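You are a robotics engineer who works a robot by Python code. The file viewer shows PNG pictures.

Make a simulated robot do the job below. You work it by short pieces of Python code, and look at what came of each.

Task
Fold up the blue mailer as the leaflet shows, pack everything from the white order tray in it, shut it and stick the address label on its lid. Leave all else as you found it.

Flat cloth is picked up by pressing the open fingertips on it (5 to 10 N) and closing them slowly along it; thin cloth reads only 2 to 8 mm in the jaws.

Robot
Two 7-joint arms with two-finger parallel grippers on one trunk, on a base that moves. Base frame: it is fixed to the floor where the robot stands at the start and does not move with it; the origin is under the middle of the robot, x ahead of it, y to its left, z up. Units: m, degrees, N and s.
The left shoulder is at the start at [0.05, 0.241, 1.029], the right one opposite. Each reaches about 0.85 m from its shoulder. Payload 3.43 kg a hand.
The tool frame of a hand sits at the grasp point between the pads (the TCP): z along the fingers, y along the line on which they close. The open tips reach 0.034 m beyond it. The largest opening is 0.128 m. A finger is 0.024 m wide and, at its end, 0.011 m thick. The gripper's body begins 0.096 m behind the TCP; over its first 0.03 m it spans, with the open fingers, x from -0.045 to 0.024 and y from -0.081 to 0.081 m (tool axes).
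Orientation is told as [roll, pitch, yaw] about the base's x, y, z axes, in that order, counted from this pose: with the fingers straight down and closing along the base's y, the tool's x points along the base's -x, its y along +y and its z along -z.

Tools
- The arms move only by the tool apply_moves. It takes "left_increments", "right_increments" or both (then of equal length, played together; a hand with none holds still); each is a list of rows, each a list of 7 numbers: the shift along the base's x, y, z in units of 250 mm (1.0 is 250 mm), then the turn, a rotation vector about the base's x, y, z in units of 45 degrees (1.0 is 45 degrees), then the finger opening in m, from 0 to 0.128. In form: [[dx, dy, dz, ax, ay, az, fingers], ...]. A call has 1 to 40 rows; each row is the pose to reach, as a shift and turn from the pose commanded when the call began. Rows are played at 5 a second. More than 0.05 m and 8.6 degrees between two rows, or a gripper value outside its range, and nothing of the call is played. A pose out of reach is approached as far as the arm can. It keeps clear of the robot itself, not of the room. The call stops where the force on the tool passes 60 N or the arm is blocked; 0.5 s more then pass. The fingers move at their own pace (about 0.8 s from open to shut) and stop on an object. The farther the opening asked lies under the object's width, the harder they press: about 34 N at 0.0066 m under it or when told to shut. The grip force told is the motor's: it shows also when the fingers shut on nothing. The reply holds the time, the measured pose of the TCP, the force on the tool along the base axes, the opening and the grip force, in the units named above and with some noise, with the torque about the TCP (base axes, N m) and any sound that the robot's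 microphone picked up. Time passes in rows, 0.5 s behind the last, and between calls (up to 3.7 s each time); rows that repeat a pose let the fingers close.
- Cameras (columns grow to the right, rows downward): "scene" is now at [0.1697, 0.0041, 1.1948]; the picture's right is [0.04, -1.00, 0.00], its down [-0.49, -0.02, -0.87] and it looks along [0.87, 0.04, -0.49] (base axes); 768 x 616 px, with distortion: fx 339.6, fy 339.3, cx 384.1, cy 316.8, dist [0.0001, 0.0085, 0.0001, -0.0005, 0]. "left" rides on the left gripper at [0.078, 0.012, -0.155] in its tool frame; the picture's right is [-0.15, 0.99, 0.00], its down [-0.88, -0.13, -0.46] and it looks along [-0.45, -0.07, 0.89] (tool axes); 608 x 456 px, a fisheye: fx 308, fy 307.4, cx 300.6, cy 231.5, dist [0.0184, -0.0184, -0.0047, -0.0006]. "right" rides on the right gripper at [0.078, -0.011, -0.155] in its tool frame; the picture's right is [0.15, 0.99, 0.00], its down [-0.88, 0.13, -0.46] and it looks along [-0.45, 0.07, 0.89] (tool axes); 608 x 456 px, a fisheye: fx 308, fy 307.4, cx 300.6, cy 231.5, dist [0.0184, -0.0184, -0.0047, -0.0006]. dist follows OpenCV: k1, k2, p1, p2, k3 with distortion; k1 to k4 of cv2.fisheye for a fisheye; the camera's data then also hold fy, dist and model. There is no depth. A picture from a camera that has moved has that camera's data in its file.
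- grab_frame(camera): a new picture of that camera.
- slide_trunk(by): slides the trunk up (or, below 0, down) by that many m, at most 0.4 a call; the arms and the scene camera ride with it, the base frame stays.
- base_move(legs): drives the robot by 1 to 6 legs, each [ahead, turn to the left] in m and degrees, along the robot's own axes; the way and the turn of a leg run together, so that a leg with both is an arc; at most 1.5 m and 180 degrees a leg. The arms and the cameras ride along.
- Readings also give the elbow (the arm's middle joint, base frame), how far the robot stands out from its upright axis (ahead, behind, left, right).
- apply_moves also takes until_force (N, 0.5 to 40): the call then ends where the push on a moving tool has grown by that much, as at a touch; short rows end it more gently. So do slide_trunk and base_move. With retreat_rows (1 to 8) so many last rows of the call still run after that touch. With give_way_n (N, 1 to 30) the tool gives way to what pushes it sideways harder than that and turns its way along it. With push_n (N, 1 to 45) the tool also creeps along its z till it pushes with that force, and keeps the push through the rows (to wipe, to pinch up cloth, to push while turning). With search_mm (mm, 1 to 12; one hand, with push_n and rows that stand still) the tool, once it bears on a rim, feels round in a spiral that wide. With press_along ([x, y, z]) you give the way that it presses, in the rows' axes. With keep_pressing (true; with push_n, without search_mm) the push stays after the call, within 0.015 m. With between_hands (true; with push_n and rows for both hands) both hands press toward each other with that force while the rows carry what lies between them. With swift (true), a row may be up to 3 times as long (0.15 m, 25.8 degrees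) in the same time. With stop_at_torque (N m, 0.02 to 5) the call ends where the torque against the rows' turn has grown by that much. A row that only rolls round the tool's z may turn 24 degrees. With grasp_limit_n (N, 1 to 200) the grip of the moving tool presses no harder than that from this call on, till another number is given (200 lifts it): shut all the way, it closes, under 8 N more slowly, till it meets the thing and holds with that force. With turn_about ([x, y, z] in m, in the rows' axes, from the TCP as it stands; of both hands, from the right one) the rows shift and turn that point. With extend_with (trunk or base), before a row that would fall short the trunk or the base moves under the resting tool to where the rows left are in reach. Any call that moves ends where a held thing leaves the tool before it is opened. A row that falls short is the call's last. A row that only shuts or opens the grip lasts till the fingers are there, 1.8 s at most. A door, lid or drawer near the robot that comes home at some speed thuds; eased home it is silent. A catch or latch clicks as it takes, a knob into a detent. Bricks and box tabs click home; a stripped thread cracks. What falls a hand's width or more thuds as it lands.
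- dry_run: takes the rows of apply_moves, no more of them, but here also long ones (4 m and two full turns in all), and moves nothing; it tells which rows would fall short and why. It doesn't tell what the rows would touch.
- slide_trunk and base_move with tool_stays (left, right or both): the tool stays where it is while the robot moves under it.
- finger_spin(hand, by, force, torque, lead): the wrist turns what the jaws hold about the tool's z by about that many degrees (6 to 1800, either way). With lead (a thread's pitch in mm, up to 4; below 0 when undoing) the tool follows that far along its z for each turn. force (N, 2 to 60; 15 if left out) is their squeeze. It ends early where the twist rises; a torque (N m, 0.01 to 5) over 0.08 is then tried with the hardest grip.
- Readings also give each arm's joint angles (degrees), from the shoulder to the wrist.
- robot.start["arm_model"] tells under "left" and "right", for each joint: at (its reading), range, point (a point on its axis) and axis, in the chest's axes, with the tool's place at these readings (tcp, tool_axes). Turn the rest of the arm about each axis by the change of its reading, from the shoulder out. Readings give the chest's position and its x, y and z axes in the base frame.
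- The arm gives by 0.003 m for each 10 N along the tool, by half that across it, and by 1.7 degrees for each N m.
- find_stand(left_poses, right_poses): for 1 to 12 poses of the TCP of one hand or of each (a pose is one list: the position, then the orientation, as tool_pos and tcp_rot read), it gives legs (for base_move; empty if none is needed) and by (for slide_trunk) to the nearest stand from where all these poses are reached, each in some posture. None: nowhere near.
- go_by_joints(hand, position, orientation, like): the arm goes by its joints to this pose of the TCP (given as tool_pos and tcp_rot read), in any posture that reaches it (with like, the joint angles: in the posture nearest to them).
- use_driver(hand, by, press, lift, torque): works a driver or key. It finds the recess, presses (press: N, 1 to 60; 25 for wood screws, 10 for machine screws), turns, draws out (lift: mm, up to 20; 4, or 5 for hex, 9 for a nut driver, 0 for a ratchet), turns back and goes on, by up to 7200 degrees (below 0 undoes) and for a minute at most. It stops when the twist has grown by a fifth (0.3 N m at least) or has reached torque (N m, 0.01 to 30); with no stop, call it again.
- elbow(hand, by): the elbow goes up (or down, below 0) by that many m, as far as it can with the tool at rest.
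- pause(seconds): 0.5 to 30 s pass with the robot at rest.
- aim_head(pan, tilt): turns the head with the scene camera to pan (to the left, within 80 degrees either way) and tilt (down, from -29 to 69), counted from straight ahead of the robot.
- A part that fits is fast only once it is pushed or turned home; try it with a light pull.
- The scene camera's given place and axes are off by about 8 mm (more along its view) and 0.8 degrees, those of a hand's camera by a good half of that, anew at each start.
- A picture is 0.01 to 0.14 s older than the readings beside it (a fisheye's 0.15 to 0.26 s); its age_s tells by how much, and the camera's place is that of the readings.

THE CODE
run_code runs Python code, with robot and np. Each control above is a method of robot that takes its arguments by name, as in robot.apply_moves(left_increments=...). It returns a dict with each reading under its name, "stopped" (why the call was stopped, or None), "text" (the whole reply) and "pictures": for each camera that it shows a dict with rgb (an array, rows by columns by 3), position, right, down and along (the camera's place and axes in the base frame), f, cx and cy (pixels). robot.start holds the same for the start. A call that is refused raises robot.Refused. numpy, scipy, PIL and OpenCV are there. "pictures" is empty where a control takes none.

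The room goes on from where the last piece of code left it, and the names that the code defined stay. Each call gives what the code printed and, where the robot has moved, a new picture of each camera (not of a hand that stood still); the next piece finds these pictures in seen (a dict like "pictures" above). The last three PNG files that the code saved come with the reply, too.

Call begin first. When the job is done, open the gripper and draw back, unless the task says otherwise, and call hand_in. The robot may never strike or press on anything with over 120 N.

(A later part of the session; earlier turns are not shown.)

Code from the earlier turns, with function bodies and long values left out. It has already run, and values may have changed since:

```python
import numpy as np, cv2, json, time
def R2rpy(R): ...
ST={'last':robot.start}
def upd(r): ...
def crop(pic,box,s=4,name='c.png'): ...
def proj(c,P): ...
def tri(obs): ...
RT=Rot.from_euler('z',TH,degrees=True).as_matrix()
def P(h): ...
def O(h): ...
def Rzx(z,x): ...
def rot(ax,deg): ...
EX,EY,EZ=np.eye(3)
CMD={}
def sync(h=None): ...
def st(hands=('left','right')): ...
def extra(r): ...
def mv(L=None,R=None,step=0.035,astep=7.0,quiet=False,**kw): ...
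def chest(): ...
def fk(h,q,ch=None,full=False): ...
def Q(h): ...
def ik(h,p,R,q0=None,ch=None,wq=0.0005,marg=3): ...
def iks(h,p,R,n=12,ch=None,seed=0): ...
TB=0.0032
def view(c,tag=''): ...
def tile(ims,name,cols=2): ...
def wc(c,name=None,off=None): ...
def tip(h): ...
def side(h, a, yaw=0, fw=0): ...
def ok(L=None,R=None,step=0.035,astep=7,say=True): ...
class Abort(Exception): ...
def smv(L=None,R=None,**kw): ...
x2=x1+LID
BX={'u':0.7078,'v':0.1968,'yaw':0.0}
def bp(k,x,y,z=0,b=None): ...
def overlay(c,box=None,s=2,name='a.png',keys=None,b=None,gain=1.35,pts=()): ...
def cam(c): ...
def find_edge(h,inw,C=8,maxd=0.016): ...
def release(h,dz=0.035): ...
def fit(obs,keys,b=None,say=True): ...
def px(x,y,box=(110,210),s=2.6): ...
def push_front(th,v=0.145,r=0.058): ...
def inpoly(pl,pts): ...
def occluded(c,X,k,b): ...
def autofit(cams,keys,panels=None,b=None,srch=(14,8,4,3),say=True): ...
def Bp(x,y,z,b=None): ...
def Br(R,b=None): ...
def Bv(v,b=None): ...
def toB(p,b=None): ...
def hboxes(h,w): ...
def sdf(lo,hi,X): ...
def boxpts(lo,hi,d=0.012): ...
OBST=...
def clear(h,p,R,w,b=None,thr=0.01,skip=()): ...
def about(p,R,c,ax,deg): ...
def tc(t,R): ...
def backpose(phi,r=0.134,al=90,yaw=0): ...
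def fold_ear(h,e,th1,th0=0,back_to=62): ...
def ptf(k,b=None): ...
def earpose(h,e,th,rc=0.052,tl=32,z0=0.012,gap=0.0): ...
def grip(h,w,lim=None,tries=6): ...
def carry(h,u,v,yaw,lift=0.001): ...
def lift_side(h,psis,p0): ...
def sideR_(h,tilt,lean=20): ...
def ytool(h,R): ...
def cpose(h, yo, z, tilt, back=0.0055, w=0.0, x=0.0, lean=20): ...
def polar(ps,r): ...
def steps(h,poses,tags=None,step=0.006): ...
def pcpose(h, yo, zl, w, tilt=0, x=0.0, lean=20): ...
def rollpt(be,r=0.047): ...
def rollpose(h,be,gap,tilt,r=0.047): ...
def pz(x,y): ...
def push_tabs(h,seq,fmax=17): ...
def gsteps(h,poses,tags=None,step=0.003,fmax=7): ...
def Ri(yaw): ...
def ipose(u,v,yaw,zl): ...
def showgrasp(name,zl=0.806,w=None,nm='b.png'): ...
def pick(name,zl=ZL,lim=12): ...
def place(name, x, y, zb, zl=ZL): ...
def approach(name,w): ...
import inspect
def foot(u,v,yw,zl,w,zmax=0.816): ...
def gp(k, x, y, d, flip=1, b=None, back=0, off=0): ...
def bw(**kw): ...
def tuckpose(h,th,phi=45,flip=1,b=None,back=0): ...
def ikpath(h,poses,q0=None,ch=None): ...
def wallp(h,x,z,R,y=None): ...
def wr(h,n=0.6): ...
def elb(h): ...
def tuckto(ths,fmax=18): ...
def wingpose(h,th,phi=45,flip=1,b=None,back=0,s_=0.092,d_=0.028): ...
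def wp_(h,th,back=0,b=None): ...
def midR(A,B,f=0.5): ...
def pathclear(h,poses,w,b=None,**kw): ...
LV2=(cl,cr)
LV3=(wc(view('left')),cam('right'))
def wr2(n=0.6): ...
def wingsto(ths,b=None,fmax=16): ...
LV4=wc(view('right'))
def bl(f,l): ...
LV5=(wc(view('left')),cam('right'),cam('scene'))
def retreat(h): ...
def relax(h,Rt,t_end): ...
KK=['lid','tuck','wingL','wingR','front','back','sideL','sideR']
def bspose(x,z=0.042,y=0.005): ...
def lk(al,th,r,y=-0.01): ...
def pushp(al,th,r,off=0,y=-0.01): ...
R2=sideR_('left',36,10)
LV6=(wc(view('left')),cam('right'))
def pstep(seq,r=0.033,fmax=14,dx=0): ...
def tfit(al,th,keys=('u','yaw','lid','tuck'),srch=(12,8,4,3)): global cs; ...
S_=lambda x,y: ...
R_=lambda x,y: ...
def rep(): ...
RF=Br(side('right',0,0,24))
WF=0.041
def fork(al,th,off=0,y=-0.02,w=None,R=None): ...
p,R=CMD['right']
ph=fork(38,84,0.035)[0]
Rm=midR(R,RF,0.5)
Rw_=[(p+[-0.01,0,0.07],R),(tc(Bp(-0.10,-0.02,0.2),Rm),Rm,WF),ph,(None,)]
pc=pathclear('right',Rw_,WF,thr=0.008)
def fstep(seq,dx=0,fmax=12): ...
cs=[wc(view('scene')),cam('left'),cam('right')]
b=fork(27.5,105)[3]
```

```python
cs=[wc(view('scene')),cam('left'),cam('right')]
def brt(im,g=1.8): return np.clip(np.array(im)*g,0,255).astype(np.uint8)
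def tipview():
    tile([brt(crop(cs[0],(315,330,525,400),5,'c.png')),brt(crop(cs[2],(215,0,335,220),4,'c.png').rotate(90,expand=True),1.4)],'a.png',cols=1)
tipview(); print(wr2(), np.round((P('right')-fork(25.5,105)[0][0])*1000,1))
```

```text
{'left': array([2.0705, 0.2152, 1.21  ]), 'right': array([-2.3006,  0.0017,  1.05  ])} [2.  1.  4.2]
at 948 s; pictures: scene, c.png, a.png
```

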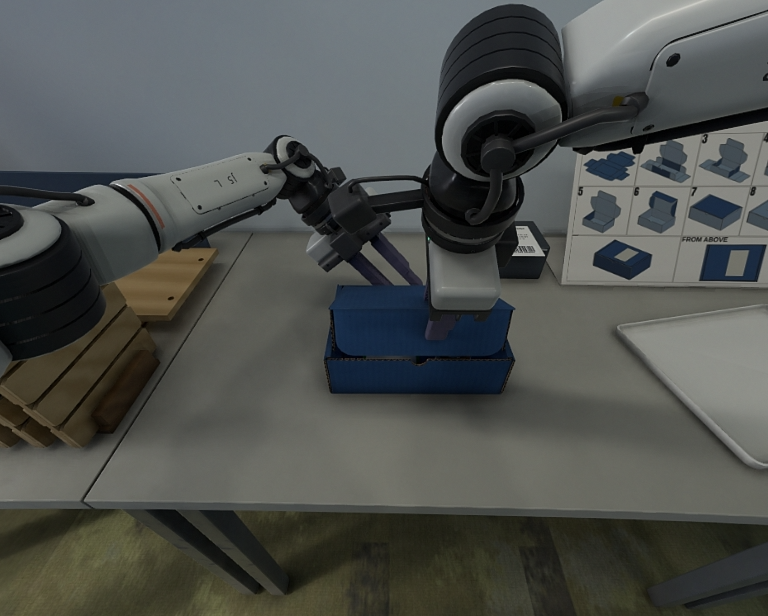

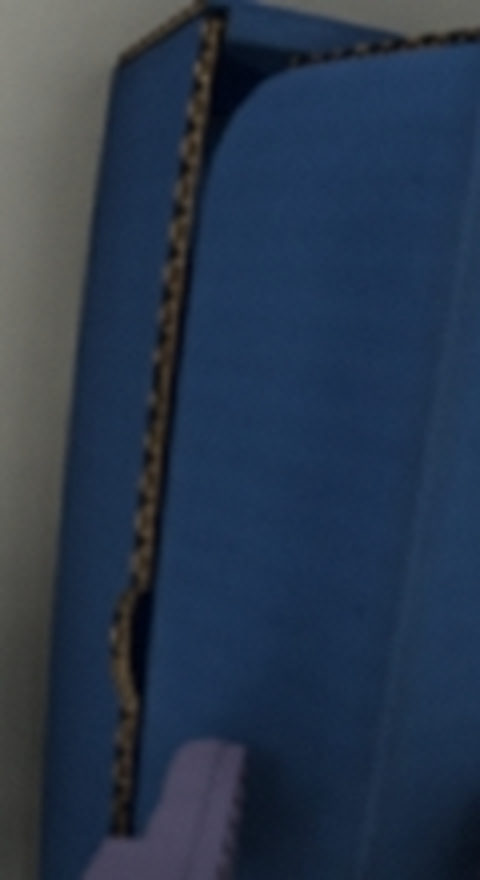

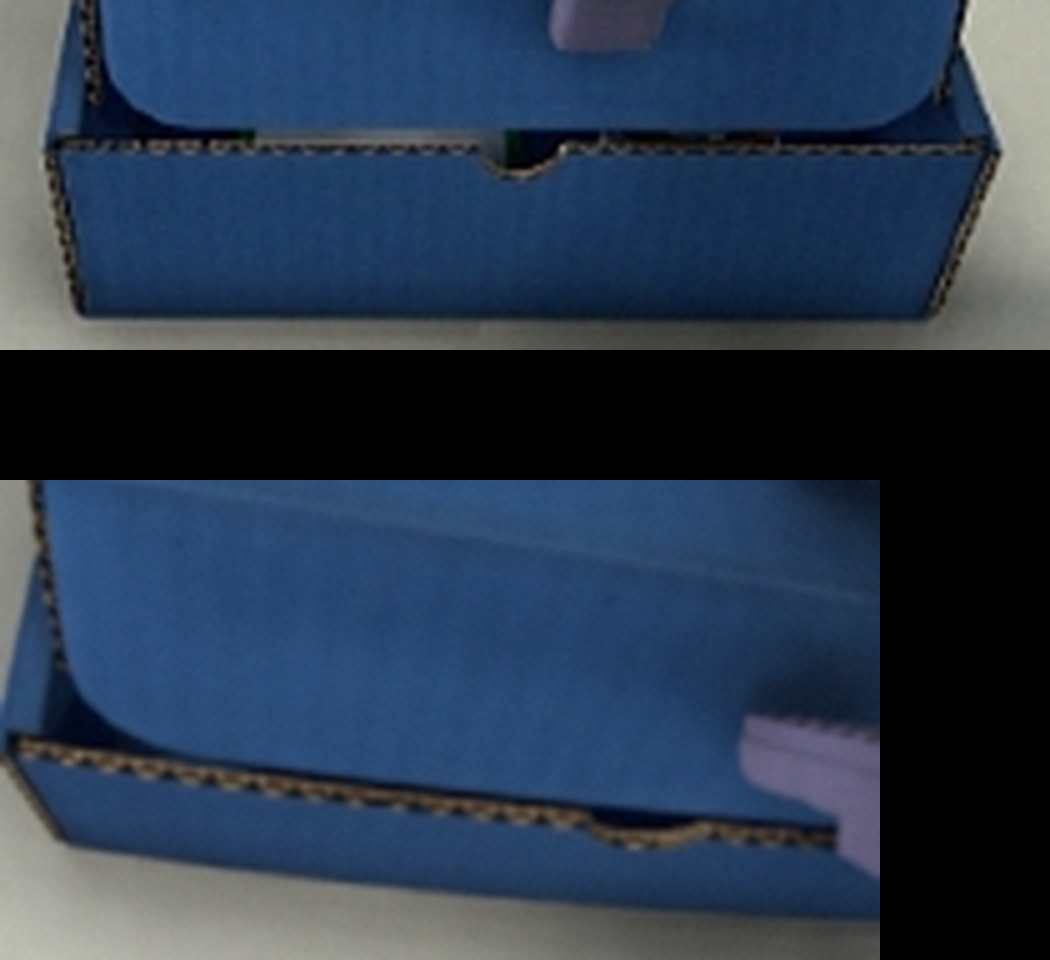

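```python
def fstep(seq,dx=0,fmax=12):
    for al,th in seq:
        (p,R),a,r,b=fork(al,th)
        for k in range(3):
            rr=mv(R=[(p+Bv([dx,0,0]),R)],step=0.003,quiet=True)
            if not rr['stopped']: break
            print('  stop:',rr['stopped'][:70])
            if 'held thing' not in rr['stopped']: raise Abort(rr['stopped'])
        f=wr2()
        print(al,th,'Fr',np.round(f['right'],1),'Fl',np.round(f['left'],1),'err',np.round((P('right')-CMD['right'][0])*1000,1),'w',ST['last']['right_width'])
        if np.linalg.norm(f['right'])>fmax: print('high'); break
fstep([(26,105),(24.5,105)],dx=0.0045)
cs=[wc(view('scene')),cam('left'),cam('right')]; tipview()
```

```text
26 105 Fr [-4.2  0.1  2.2] Fl [2.9 0.7 0.9] err [ 0.5 -0.3 -0.4] w 0.041
24.5 105 Fr [-4.  -0.7  2.5] Fl [2.9 0.6 0.7] err [ 1.3 -0.6 -1. ] w 0.0413
at 951 s; pictures: scene, right, c.png, a.png
```

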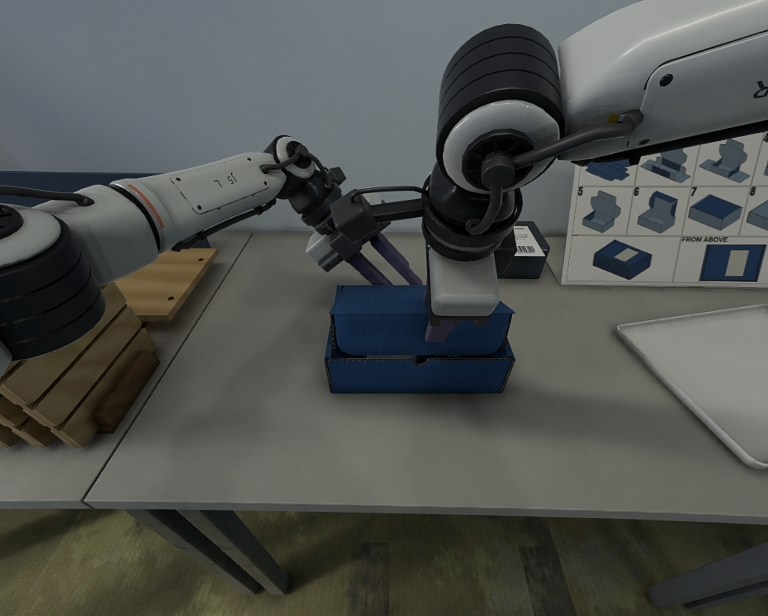

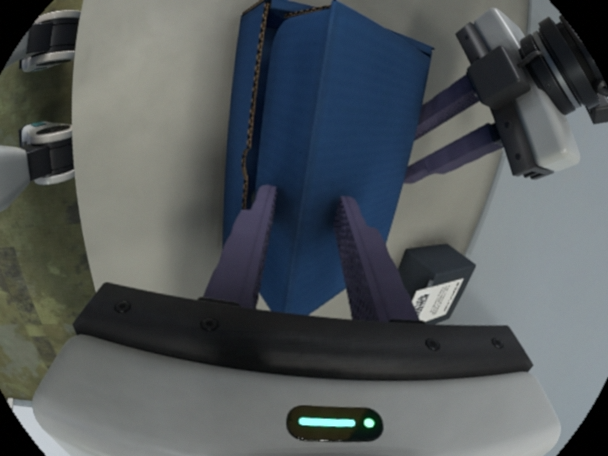

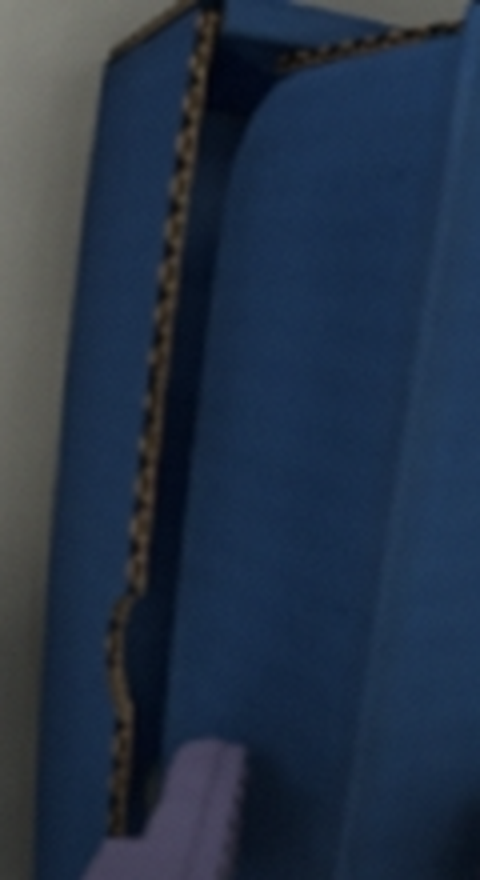

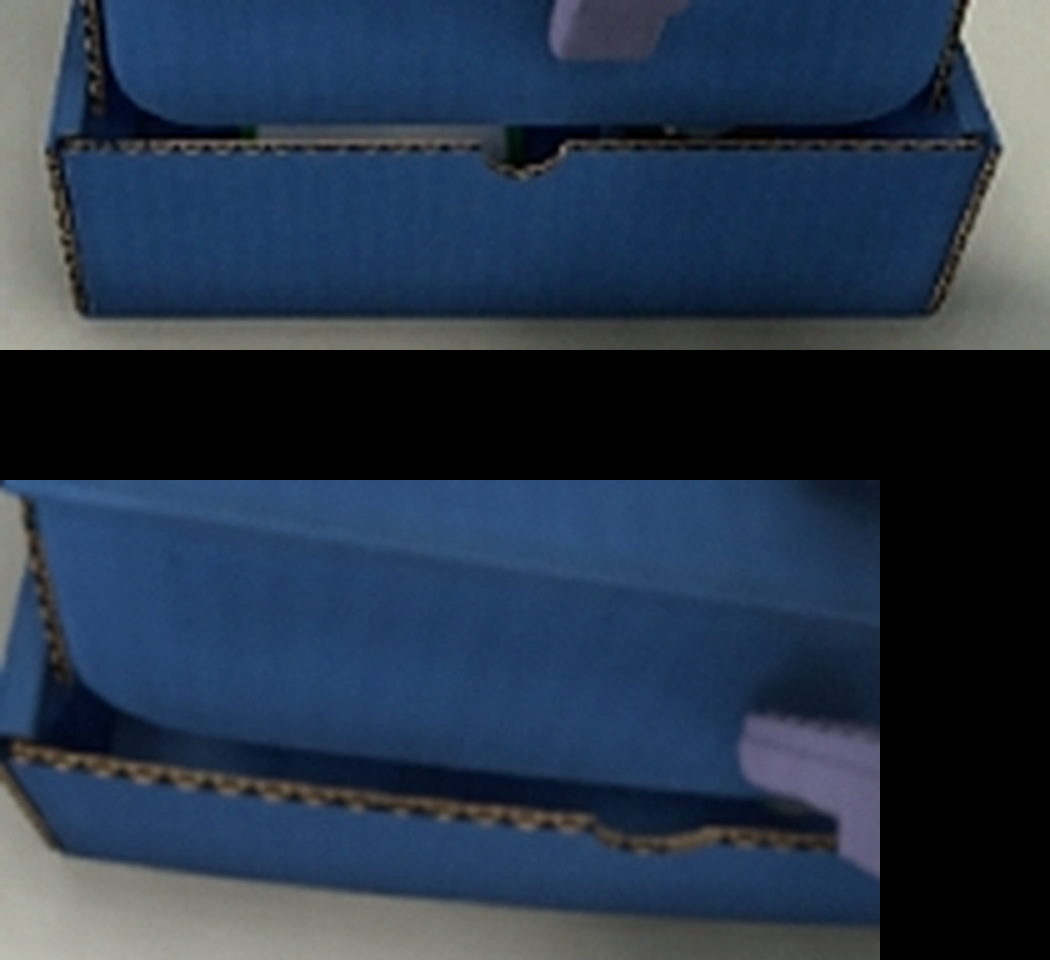

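```python
fstep([(23,105)],dx=0.003); fstep([(21,105)],dx=0.002); fstep([(18,104),(15,102)],dx=0.001)
cs=[wc(view('scene')),cam('left'),cam('right')]; tipview()
```

```text
23 105 Fr [-0.4 -0.1  2. ] Fl [1.7 0.3 0.4] err [ 1.2 -1.3 -0.6] w 0.0417
21 105 Fr [-0.5  0.4  2.1] Fl [ 1.4 -0.4  0. ] err [ 1.1  0.2 -1.1] w 0.0417
18 104 Fr [0.6 0.3 1.6] Fl [ 0.5 -0.  -0.2] err [ 2.   0.1 -0. ] w 0.0418
15 102 Fr [-2.1 -1.   2.3] Fl [ 0.8 -0.1 -0.6] err [ 2.  -0.9 -0.9] w 0.0415
at 957 s; pictures: scene, right, c.png, a.png
```

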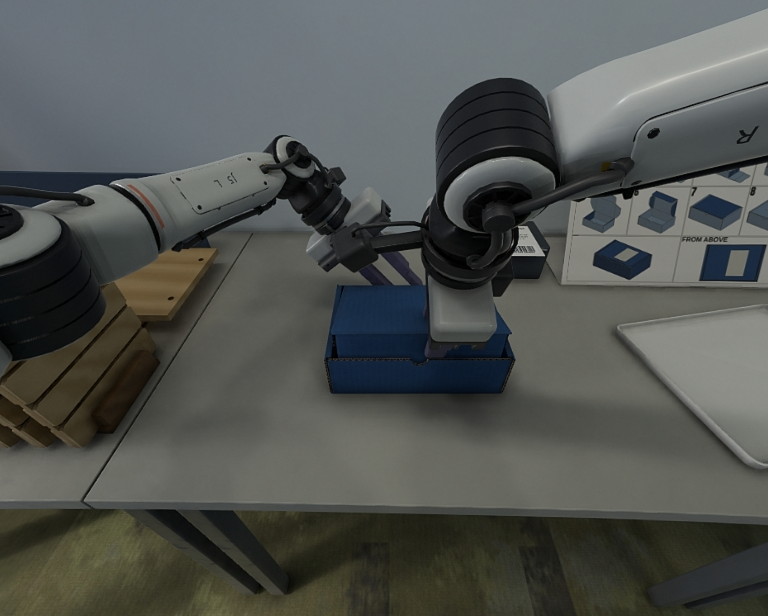

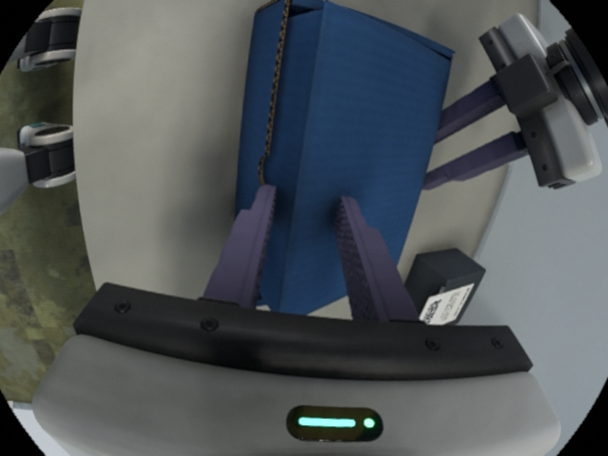

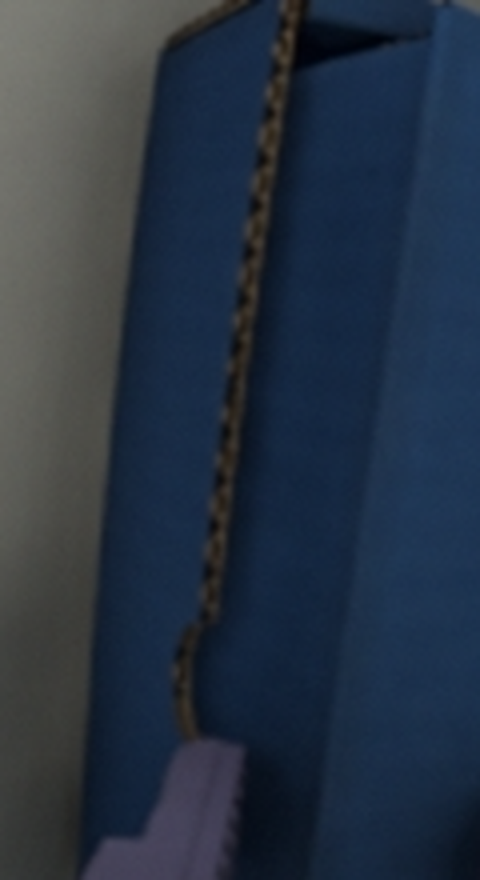

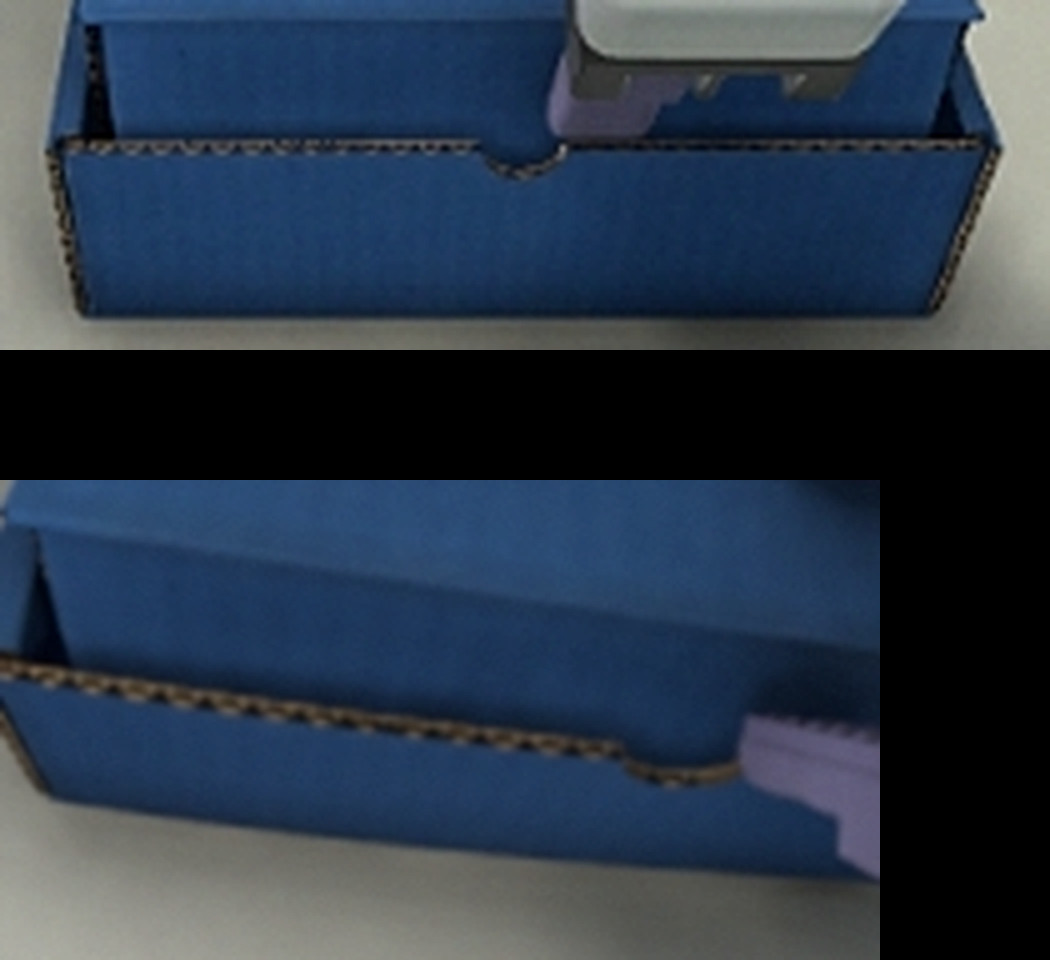

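```python
sg=np.sign(RF[:,1]@Bv(EX))
def lidtip(): return P('right')+O('right')@np.array([0,sg*ST['last']['right_width']/2,0.034])
def rmv(q,**kw):
    for k in range(3):
        rr=mv(R=q,quiet=True,**kw)
        if not rr['stopped'] or 'held thing' not in rr['stopped']: break
    return rr
t0=CMD['right'][0]+RF@np.array([0,sg*WF/2,0.034]); print(np.round(toB(t0),4))
for w in(0.052,0.063,0.075):
    rmv([(t0-RF@np.array([0,sg*w/2,0.034]),RF,w),(None,)],step=0.006)
print(np.round(toB(lidtip()),4),wr2(),ST['last']['right_width'])
x0=toB(t0)[0]
for z in(0.098,0.090,0.084,0.080,0.078,0.076,0.074):
    t1=Bp(x0-0.004,-0.02,z)
    rr=rmv([(t1-RF@np.array([0,sg*0.075/2,0.034]),RF)],step=0.003); extra(rr); f=wr2()
    print(z,np.round(toB(lidtip()),4),'Fr',np.round(f['right'],1),'Fl',np.round(f['left'],1))
    if f['right'][2]>8: break
cs=[wc(view('scene')),cam('left'),cam('right')]; tipview()
```

```text
[-0.0361 -0.02    0.1066]
[-0.0334 -0.0212  0.1054] {'left': array([ 0.1319, -0.0435, -0.09  ]), 'right': array([ 0.0916,  0.0501, -0.09  ])} 0.0755
0.098 [-0.0378 -0.0204  0.098 ] Fr [1.6 0.3 2. ] Fl [ 0.1  0.3 -0. ]
0.09 [-0.0379 -0.0196  0.0913] Fr [-0.4  0.3  2. ] Fl [-0.2  0.1 -0.5]
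0.084 [-0.0399 -0.0201  0.0841] Fr [-0.5 -0.4  2.3] Fl [-0.1  0.2 -0.3]
0.08 [-0.0378 -0.019   0.0801] Fr [-1.3 -0.   2.3] Fl [-0.4  0.2 -0.3]
0.078 [-0.0376 -0.0204  0.0789] Fr [-0.3  0.1  2.3] Fl [-0.1 -0.3  0. ]
0.076 [-0.0374 -0.0199  0.0757] Fr [0.2 0.2 2. ] Fl [-0.4 -0.1  0.5]
0.074 [-0.0375 -0.0199  0.0723] Fr [0.3 0.  2. ] Fl [-0.1  0.2 -0.1]
at 970 s; pictures: scene, right, c.png, a.png
```

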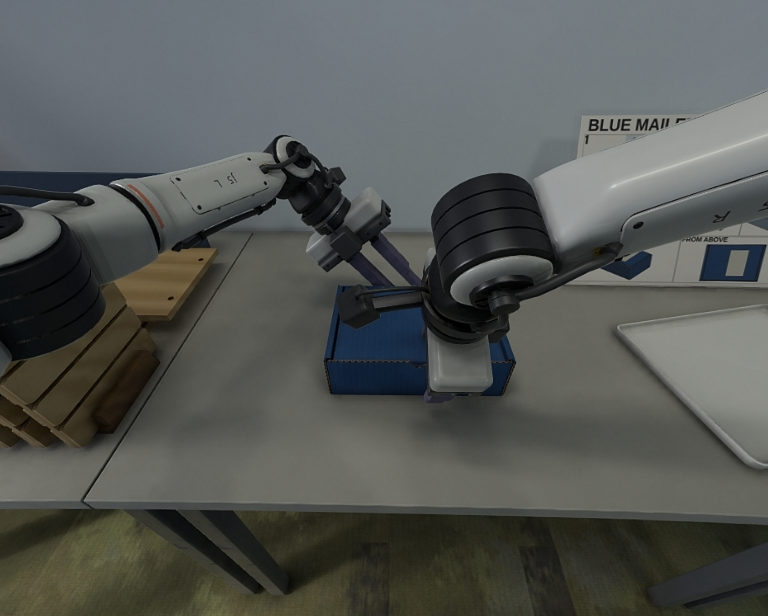

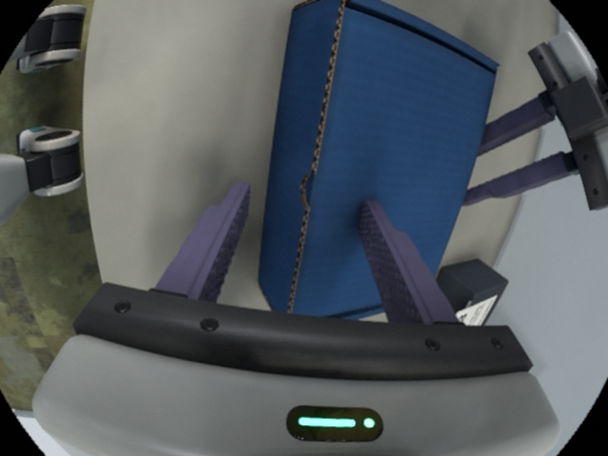

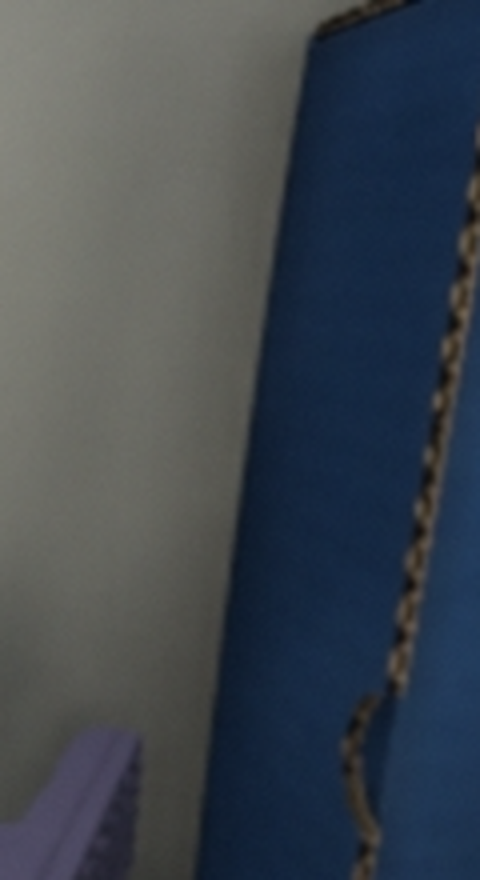

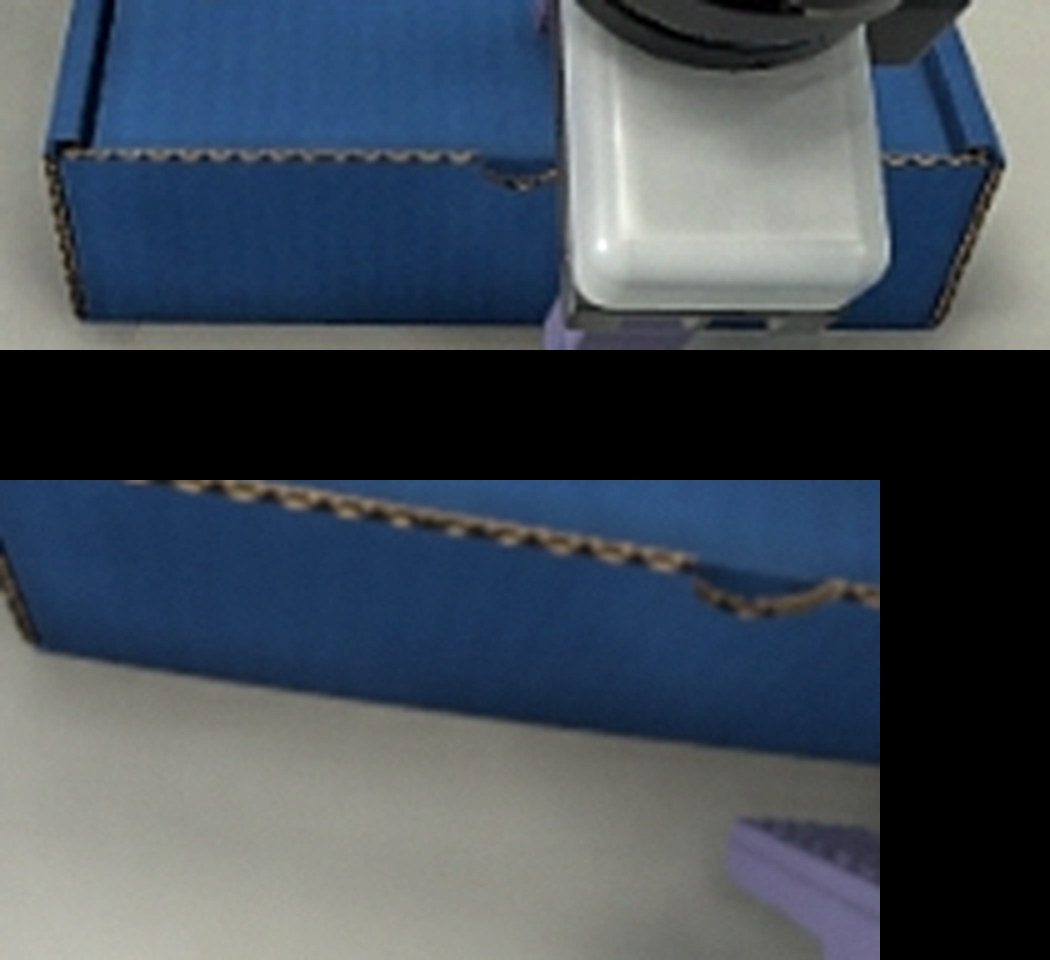

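```python
rr=rmv([(CMD['right'][0]-EZ*0.006,)],step=0.001,until_force=3); extra(rr); print(np.round(toB(lidtip()),4),wr2())
upd(robot.pause(seconds=5)); print(wr2())
p=CMD['right'][0].copy()
for dz in(0.002,0.004,0.007,0.012):
    rmv([(p+EZ*dz,)],step=0.002); print(dz,np.round(toB(lidtip()),4),np.round(wr2()['right'],1))
rmv([(p+[-0.02,-0.03,0.07],),(None,)],step=0.015)
cs=[wc(view('scene')),cam('left'),cam('right')]; tipview()
```

```text
>> stopped in row 6 (right hand): the force on the tool changed by as much as was asked; the commanded pose now lies on the row's line, as far along as the tool got
[-0.0386 -0.0192  0.0715] {'left': array([-0.0083,  0.0391,  0.14  ]), 'right': array([-0.2916, -0.2153,  1.72  ])}
{'left': array([ 0.2743, -0.1359,  0.19  ]), 'right': array([-0.1877,  0.1135,  1.53  ])}
0.002 [-0.0392 -0.0207  0.0733] [0.1 0.  0. ]
0.004 [-0.0383 -0.0197  0.0751] [ 0.3  0.2 -0. ]
0.007 [-0.0391 -0.0191  0.0786] [-0.3 -0.4 -0.3]
0.012 [-0.0387 -0.0191  0.083 ] [-0.3 -0.   0.1]
at 984 s; pictures: scene, right, c.png, a.png
```

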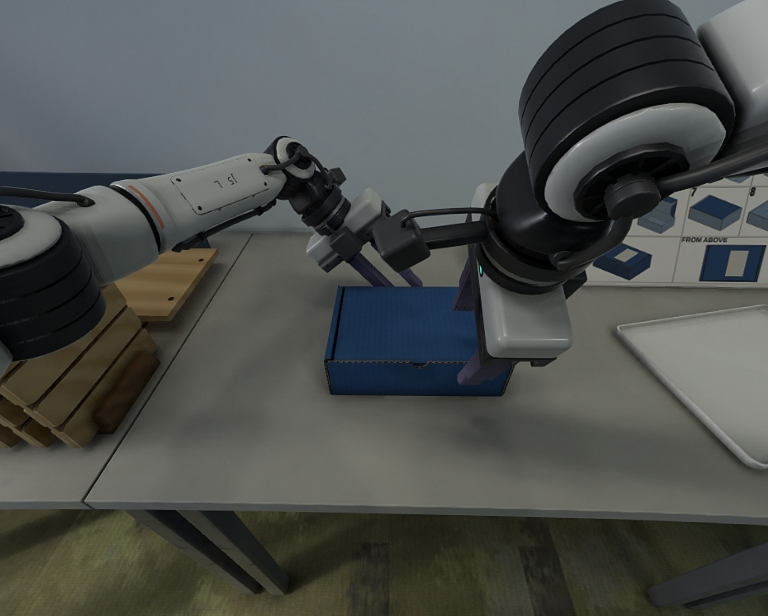

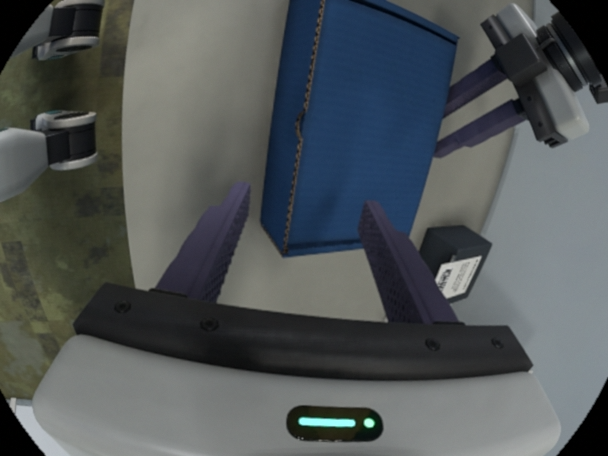

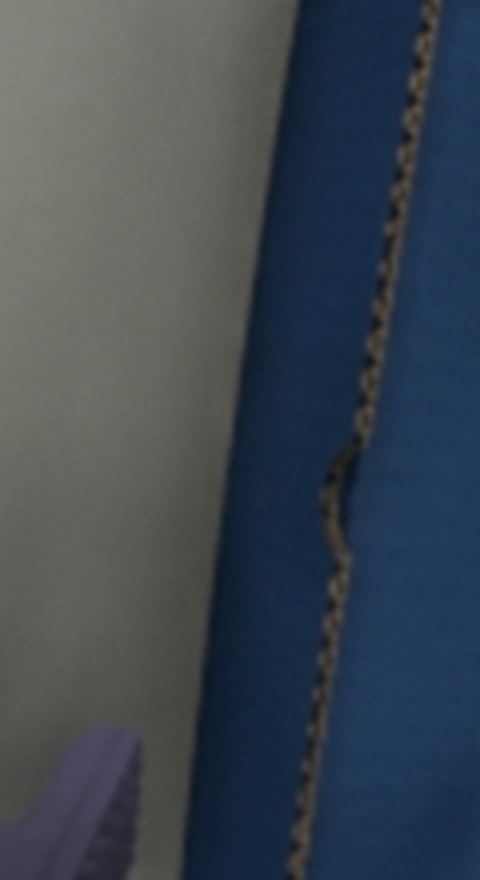

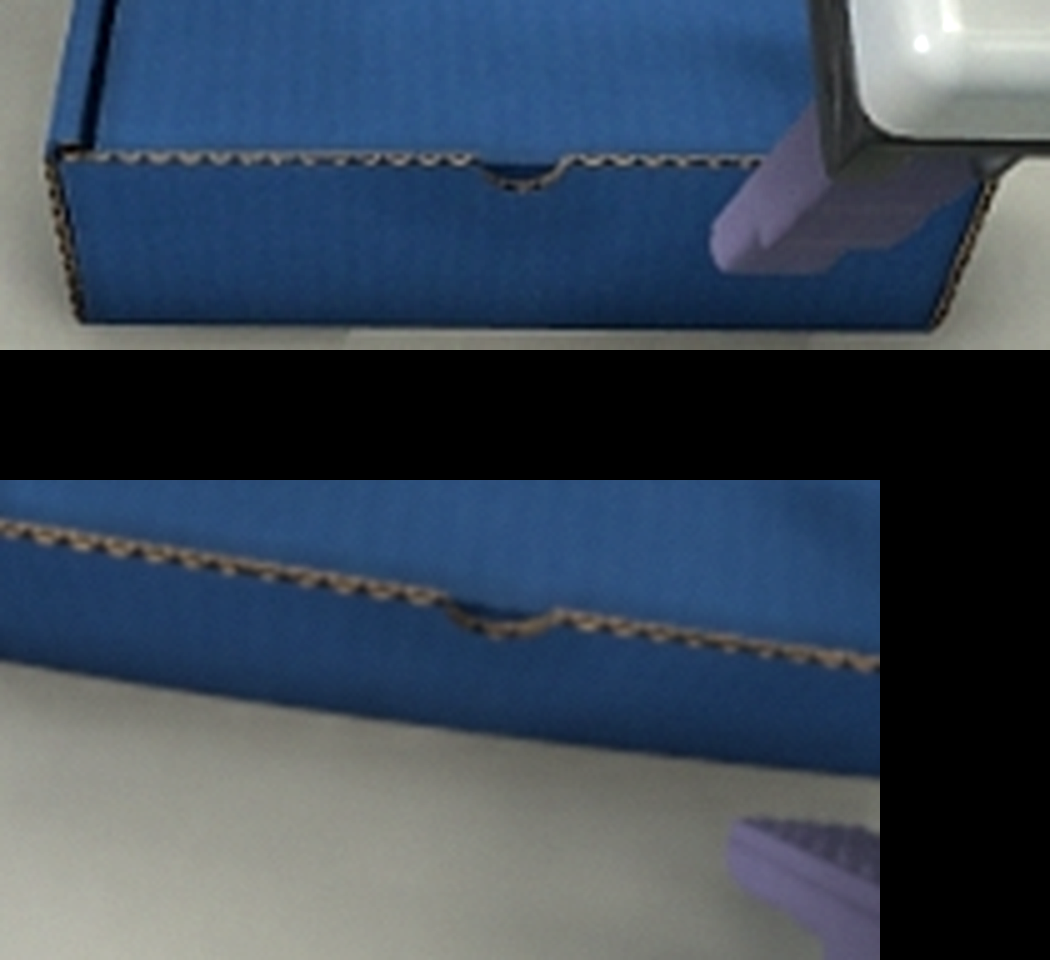

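```python
BX.update(lid=91.5,back=90.5,tuck=88,wingL=89,wingR=89)
Lw=[bspose(0.106,0.046,0.0),bspose(0.108,0.046,0.12),(tc(Bp(0.108,0.17,0.09),R2),R2),(tc(Bp(0.0,0.20,0.18),R2),R2)]
smv(L=Lw,step=0.02,astep=5,quiet=True)
LC=[LV2[1],LV3[1],LV4,LV5[1],LV5[0],LV2[0],LV6[0],LV5[2]]
ims=[]
for c in LC:
    uv=proj(c,np.array([[1.0,-0.095,0.87]]))[0]; x,y=np.int32(uv); print(x,y)
    ims.append(brt(crop(c,(x-60,y-60,x+60,y+60),3.5,'c.png'),1.2))
tile(ims,'a.png',cols=4)
```

```text
472 219
506 249
437 69
383 73
539 77
148 52
455 24
513 240
at 989 s; pictures: scene, left, c.png, a.png
```

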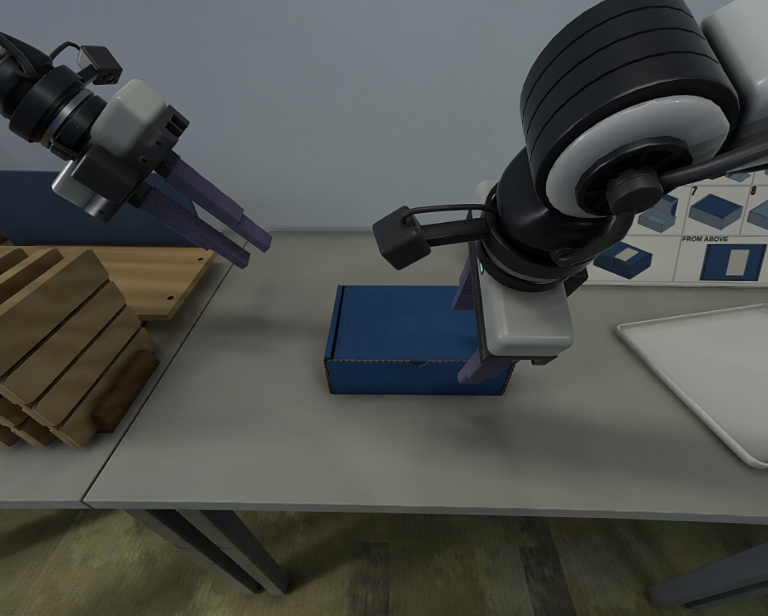

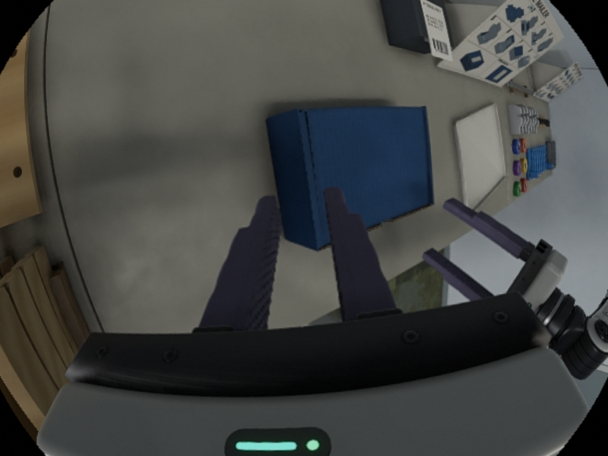

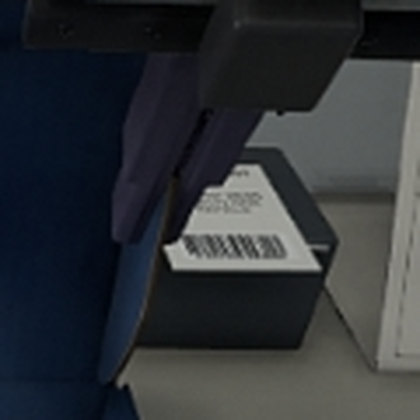

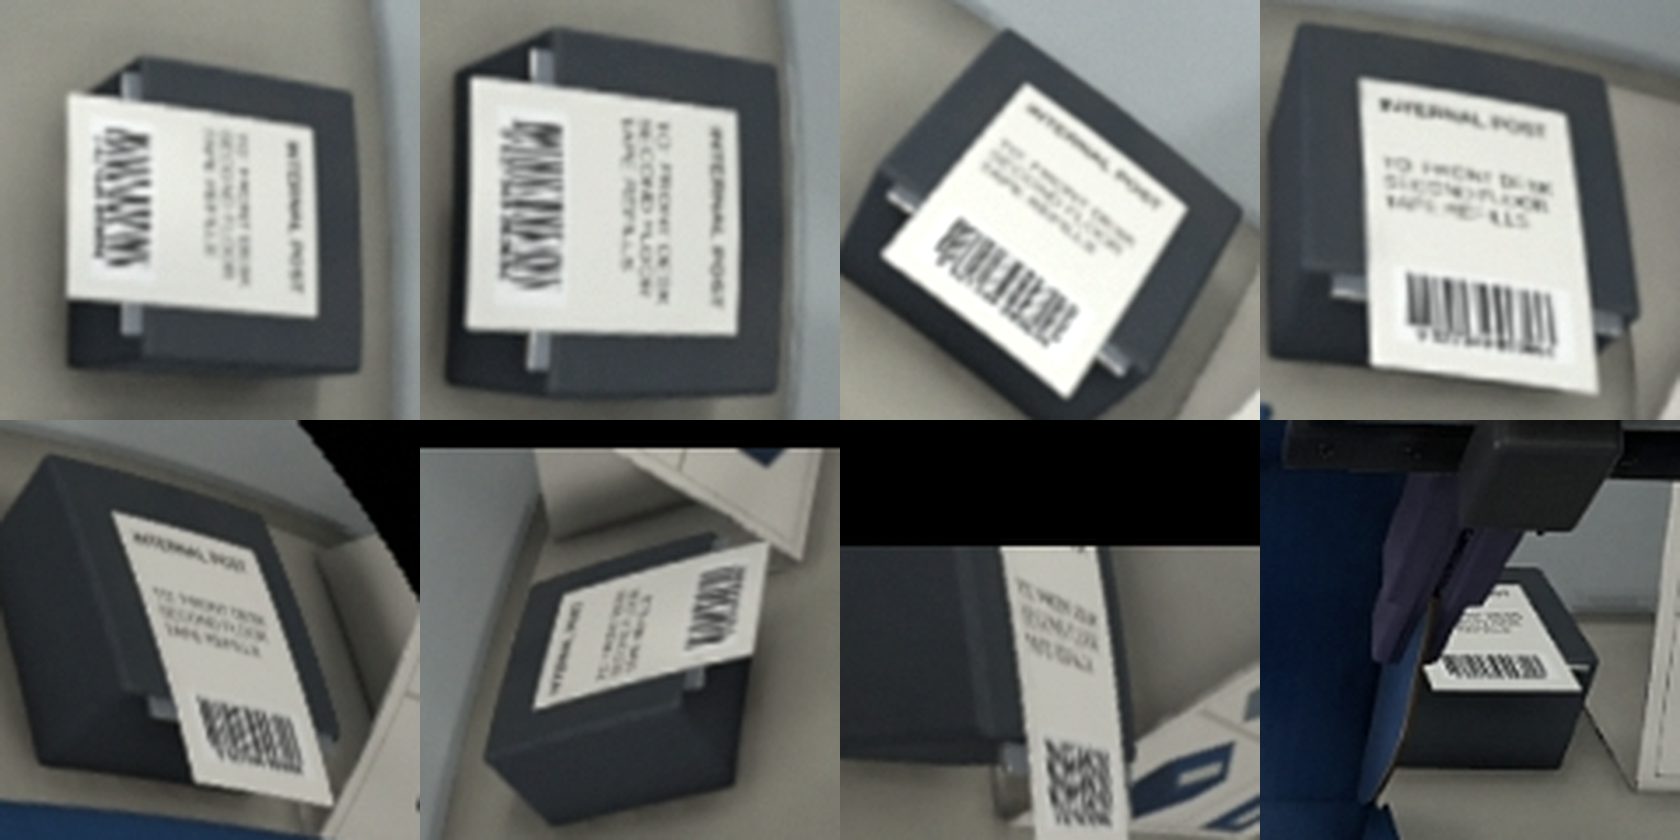

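```python
ORG=[(412,159),(446,189),(377,9),(323,13),(479,17),(88,-8)]
def T_(i,x,y): return (LC[i],np.array([(x-420*(i%4))/3.5+ORG[i][0]-0.5,(y-420*(i//4))/3.5+ORG[i][1]-0.5]))
CO={'FL':[(68,94),(471,78),(882,258),(1371,365),(195,782),(751,656)],'FR':[(68,297),(467,328),(1069,398),(1599,394),(333,806),(769,542)],
'BL':[(313,129),(738,112),(1026,83),(1359,78),(112,512),(533,709)],'BR':[(318,317),(738,336),(1188,208),(1565,113),(249,548),(563,601)],
'dFL':[(140,57),(555,27),(880,167),(1306,266),(118,688)],'dFR':[(143,362),(549,397),(1146,374),(1639,317),(339,733)],'dBL':[(351,93),(778,68),(1007,29),(1298,22),(52,453)],'dBR':[(361,371),(780,390),(1243,212),(1602,73),(263,513)],
'barL':[(130,73),(541,50),(891,193),(1333,285),(149,707)],'barR':[(130,333),(537,369),(1124,370),(1622,324)]}
LB={}
for k,v in CO.items():
    LB[k],e=tri([T_(i,*q) for i,q in enumerate(v)]); print(k,np.round(LB[k],4),np.round(np.abs(e).max(),1))
for a,b in(('FL','FR'),('BL','BR'),('FL','BL'),('FR','BR')): print(a,b,round(np.linalg.norm(LB[a]-LB[b]),4))
```

```text
FL [ 0.9331 -0.057   0.8738] 1.5
FR [ 0.9329 -0.1335  0.8743] 1.2
BL [ 1.0471 -0.0572  0.8756] 1.4
BR [ 1.0489 -0.1342  0.8732] 1.6
dFL [ 0.9683 -0.0363  0.8703] 1.4
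dFR [ 0.9667 -0.1541  0.8717] 1.0
dBL [ 1.0727 -0.0378  0.8741] 1.9
dBR [ 1.0724 -0.154   0.8745] 2.2
barL [ 0.9605 -0.0452  0.8732] 1.9
barR [ 0.9606 -0.1452  0.873 ] 1.7
FL FR 0.0765
BL BR 0.077
FL BL 0.114
FR BR 0.116
at 989 s; pictures: none, as the robot has not moved
```

```python
def RLab(tilt,cs_=-1,yaw=0): return rot(EZ,yaw)@rot(EY,tilt)@Rzx(EX,[0,cs_,0])
ZLB=0.874; VLB=-0.0953
OBST['label']=([0.933,-0.134,0.872],[1.05,-0.057,0.876]); OBST['disp']=([0.957,-0.156,0.8],[1.08,-0.034,0.874])
cp,cR=chest()
for du in(0,-0.06,-0.1):
  ch=(cp+[du,0,0],cR)
  for cs_ in(-1,1):
    ps=[(tc([0.88,VLB,0.95],RLab(30,cs_)),RLab(30,cs_)),(tc([0.90,VLB,ZLB+0.005],RLab(7,cs_)),RLab(7,cs_)),(tc([0.951,VLB,ZLB],RLab(7,cs_)),RLab(7,cs_)),(tc([0.82,VLB,0.93],RLab(15,cs_)),RLab(15,cs_)),(tc([0.72,0.09,0.95],RLab(18,cs_)),RLab(18,cs_)),(tc([0.72,0.09,0.90],RLab(18,cs_)),RLab(18,cs_)),(tc([0.68,0.09,0.895],RLab(18,cs_)),RLab(18,cs_))]
    for q0 in iks('right',*ps[2],n=8,ch=ch)[:8]:
        o=ikpath('right',ps[2:],q0,ch); 
        if max(e for q,e,a in o)<0.002: print(du,cs_,np.round(o[0][0]),np.round(o[3][0]),np.round(fk('right',o[0][0],ch,True)[2][3],2))
print(Q('right'))
```

```text
0 -1 [  82.   45. -107.   97.  -16.  -55.   22.] [  89.   18. -107.  132.   12. -111.   21.] [ 0.51 -0.31  1.02]
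0 -1 [  25.  -20.   19.   97.    8.  -36. -123.] [  0. -13. -42. 132. -47. -74. -70.] [ 0.42 -0.01  0.8 ]
0 -1 [ 22.   7.  -7.  97.  -7. -36. -75.] [  8.  -6. -46. 132. -44. -82. -62.] [ 0.41 -0.14  0.79]
0 1 [ 24.  15. -15.  97. -11. -37. 119.] [ 14.   0. -50. 132. -41. -88. 125.] [ 0.42 -0.18  0.79]
0 1 [  69.   47.  -89.   97.  -18.  -52. -169.] [  91.   17. -109.  132.   13. -111. -157.] [ 0.49 -0.32  0.98]
-0.06 -1 [  80.   38. -103.   80.  -16.  -46.   22.] [  88.   22. -104.  123.   10.  -99.   15.] [ 0.47 -0.28  1.01]
-0.06 -1 [ 41.  26. -38.  80. -16. -35. -32.] [ 43.  17. -63. 123. -19. -96. -29.] [ 0.42 -0.23  0.86]
-0.06 -1 [  37.  -20.   26.   80.    9.  -31. -130.] [  9. -15. -33. 123. -40. -71. -71.] [ 0.4  -0.01  0.84]
-0.06 -1 [ 32.   5.  -7.  80.  -6. -30. -75.] [ 14.  -8. -38. 123. -37. -77. -63.] [ 0.4  -0.13  0.81]
-0.06 1 [ 34.  12. -16.  80. -10. -31. 118.] [ 21.   0. -43. 123. -33. -83. 126.] [ 0.4  -0.16  0.82]
-0.06 1 [  70.   39.  -88.   80.  -17.  -43. -169.] [  93.   20. -110.  123.   14.  -98. -159.] [ 0.46 -0.28  0.98]
-0.1 -1 [  78.   32. -100.   67.  -16.  -38.   22.] [  88.   23. -103.  116.   11.  -92.   13.] [ 0.45 -0.25  1.  ]
-0.1 -1 [  46.  -20.   33.   67.   12.  -26. -139.] [ 14. -16. -28. 116. -37. -68. -71.] [ 0.4  -0.01  0.87]
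-0.1 -1 [ 40.   5.  -8.  67.  -7. -25. -74.] [ 19.  -8. -34. 116. -33. -74. -62.] [ 0.39 -0.13  0.84]
-0.1 1 [ 41.  11. -17.  67. -11. -26. 120.] [ 26.   0. -40. 116. -29. -79. 127.] [ 0.39 -0.15  0.85]
[ 130.6   27.5 -110.3  119.5  -83.3   72.    -0.8]
at 989 s; pictures: none, as the robot has not moved
```

```python
smv(R=[(np.array([0.68,-0.08,1.06]),None,0.03)],quiet=True)
r=upd(robot.base_move(legs=[[-0.07,0]])); extra(r); sync(); print(chest()[0])
tg=(tc([0.80,-0.13,1.0],RLab(15)),RLab(15))
qt,e,a=ik('right',*tg,[85,40,-103,100,-10,-55,20]); print(np.round(qt),e,a,np.round(Q('right')))
for f_ in np.linspace(0,1,9):
    p,R=fk('right',Q('right')*(1-f_)+qt*f_); print(round(f_,2),np.round(p,2),clear('right',p,R,0.03,thr=0.03))
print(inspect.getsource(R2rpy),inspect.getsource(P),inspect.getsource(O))
```

```text
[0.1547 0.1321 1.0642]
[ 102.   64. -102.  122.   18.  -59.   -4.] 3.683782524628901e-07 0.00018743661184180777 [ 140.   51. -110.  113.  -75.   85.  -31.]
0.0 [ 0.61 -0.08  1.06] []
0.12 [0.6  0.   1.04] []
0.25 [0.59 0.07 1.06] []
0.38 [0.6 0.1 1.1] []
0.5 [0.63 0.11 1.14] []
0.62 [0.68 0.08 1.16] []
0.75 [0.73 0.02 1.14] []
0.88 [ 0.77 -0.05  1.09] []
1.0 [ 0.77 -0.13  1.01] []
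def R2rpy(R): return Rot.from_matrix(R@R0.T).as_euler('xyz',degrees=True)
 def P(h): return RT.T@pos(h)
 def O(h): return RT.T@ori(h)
at 992 s; pictures: scene, right, left
```

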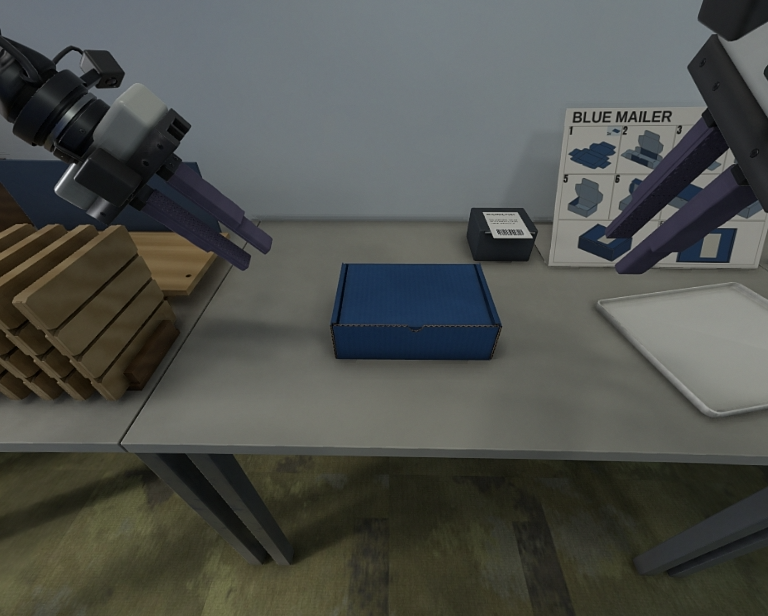

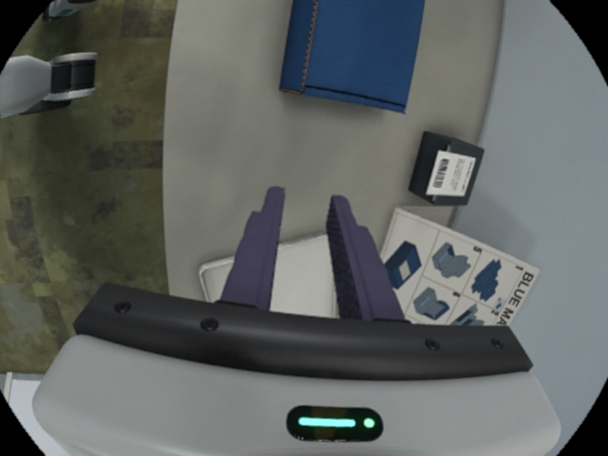

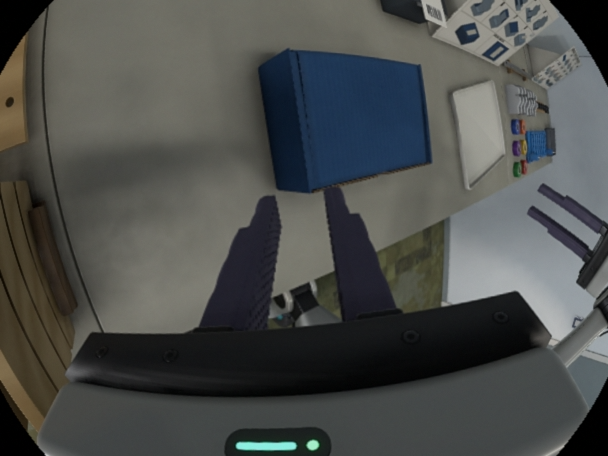

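```python
r=upd(robot.go_by_joints(hand='right',position=[float(x) for x in RT@tg[0]],orientation=[float(x) for x in R2rpy(RT@tg[1])],like=[float(x) for x in qt])); extra(r); sync('right'); st(['right']); print(tip('right'),O('right'),elb('right'))
```

```text
t 995.5 stopped: None
  r P [ 0.7669 -0.13    1.0092] err [0. 0. 0.] [0. 0. 0.] F [ 0.3 -0.3 -0.3] w 0.0299 gf 0.0 q [  99   64 -100  122   18  -59   -5]
[ 0.7997 -0.1299  1.0003] [[ 0.0035 -0.2622  0.965 ]
 [-1.     -0.0009  0.0034]
 [ 0.     -0.965  -0.2622]] [ 0.3668 -0.3783  1.0877]
at 996 s; pictures: scene, right
```

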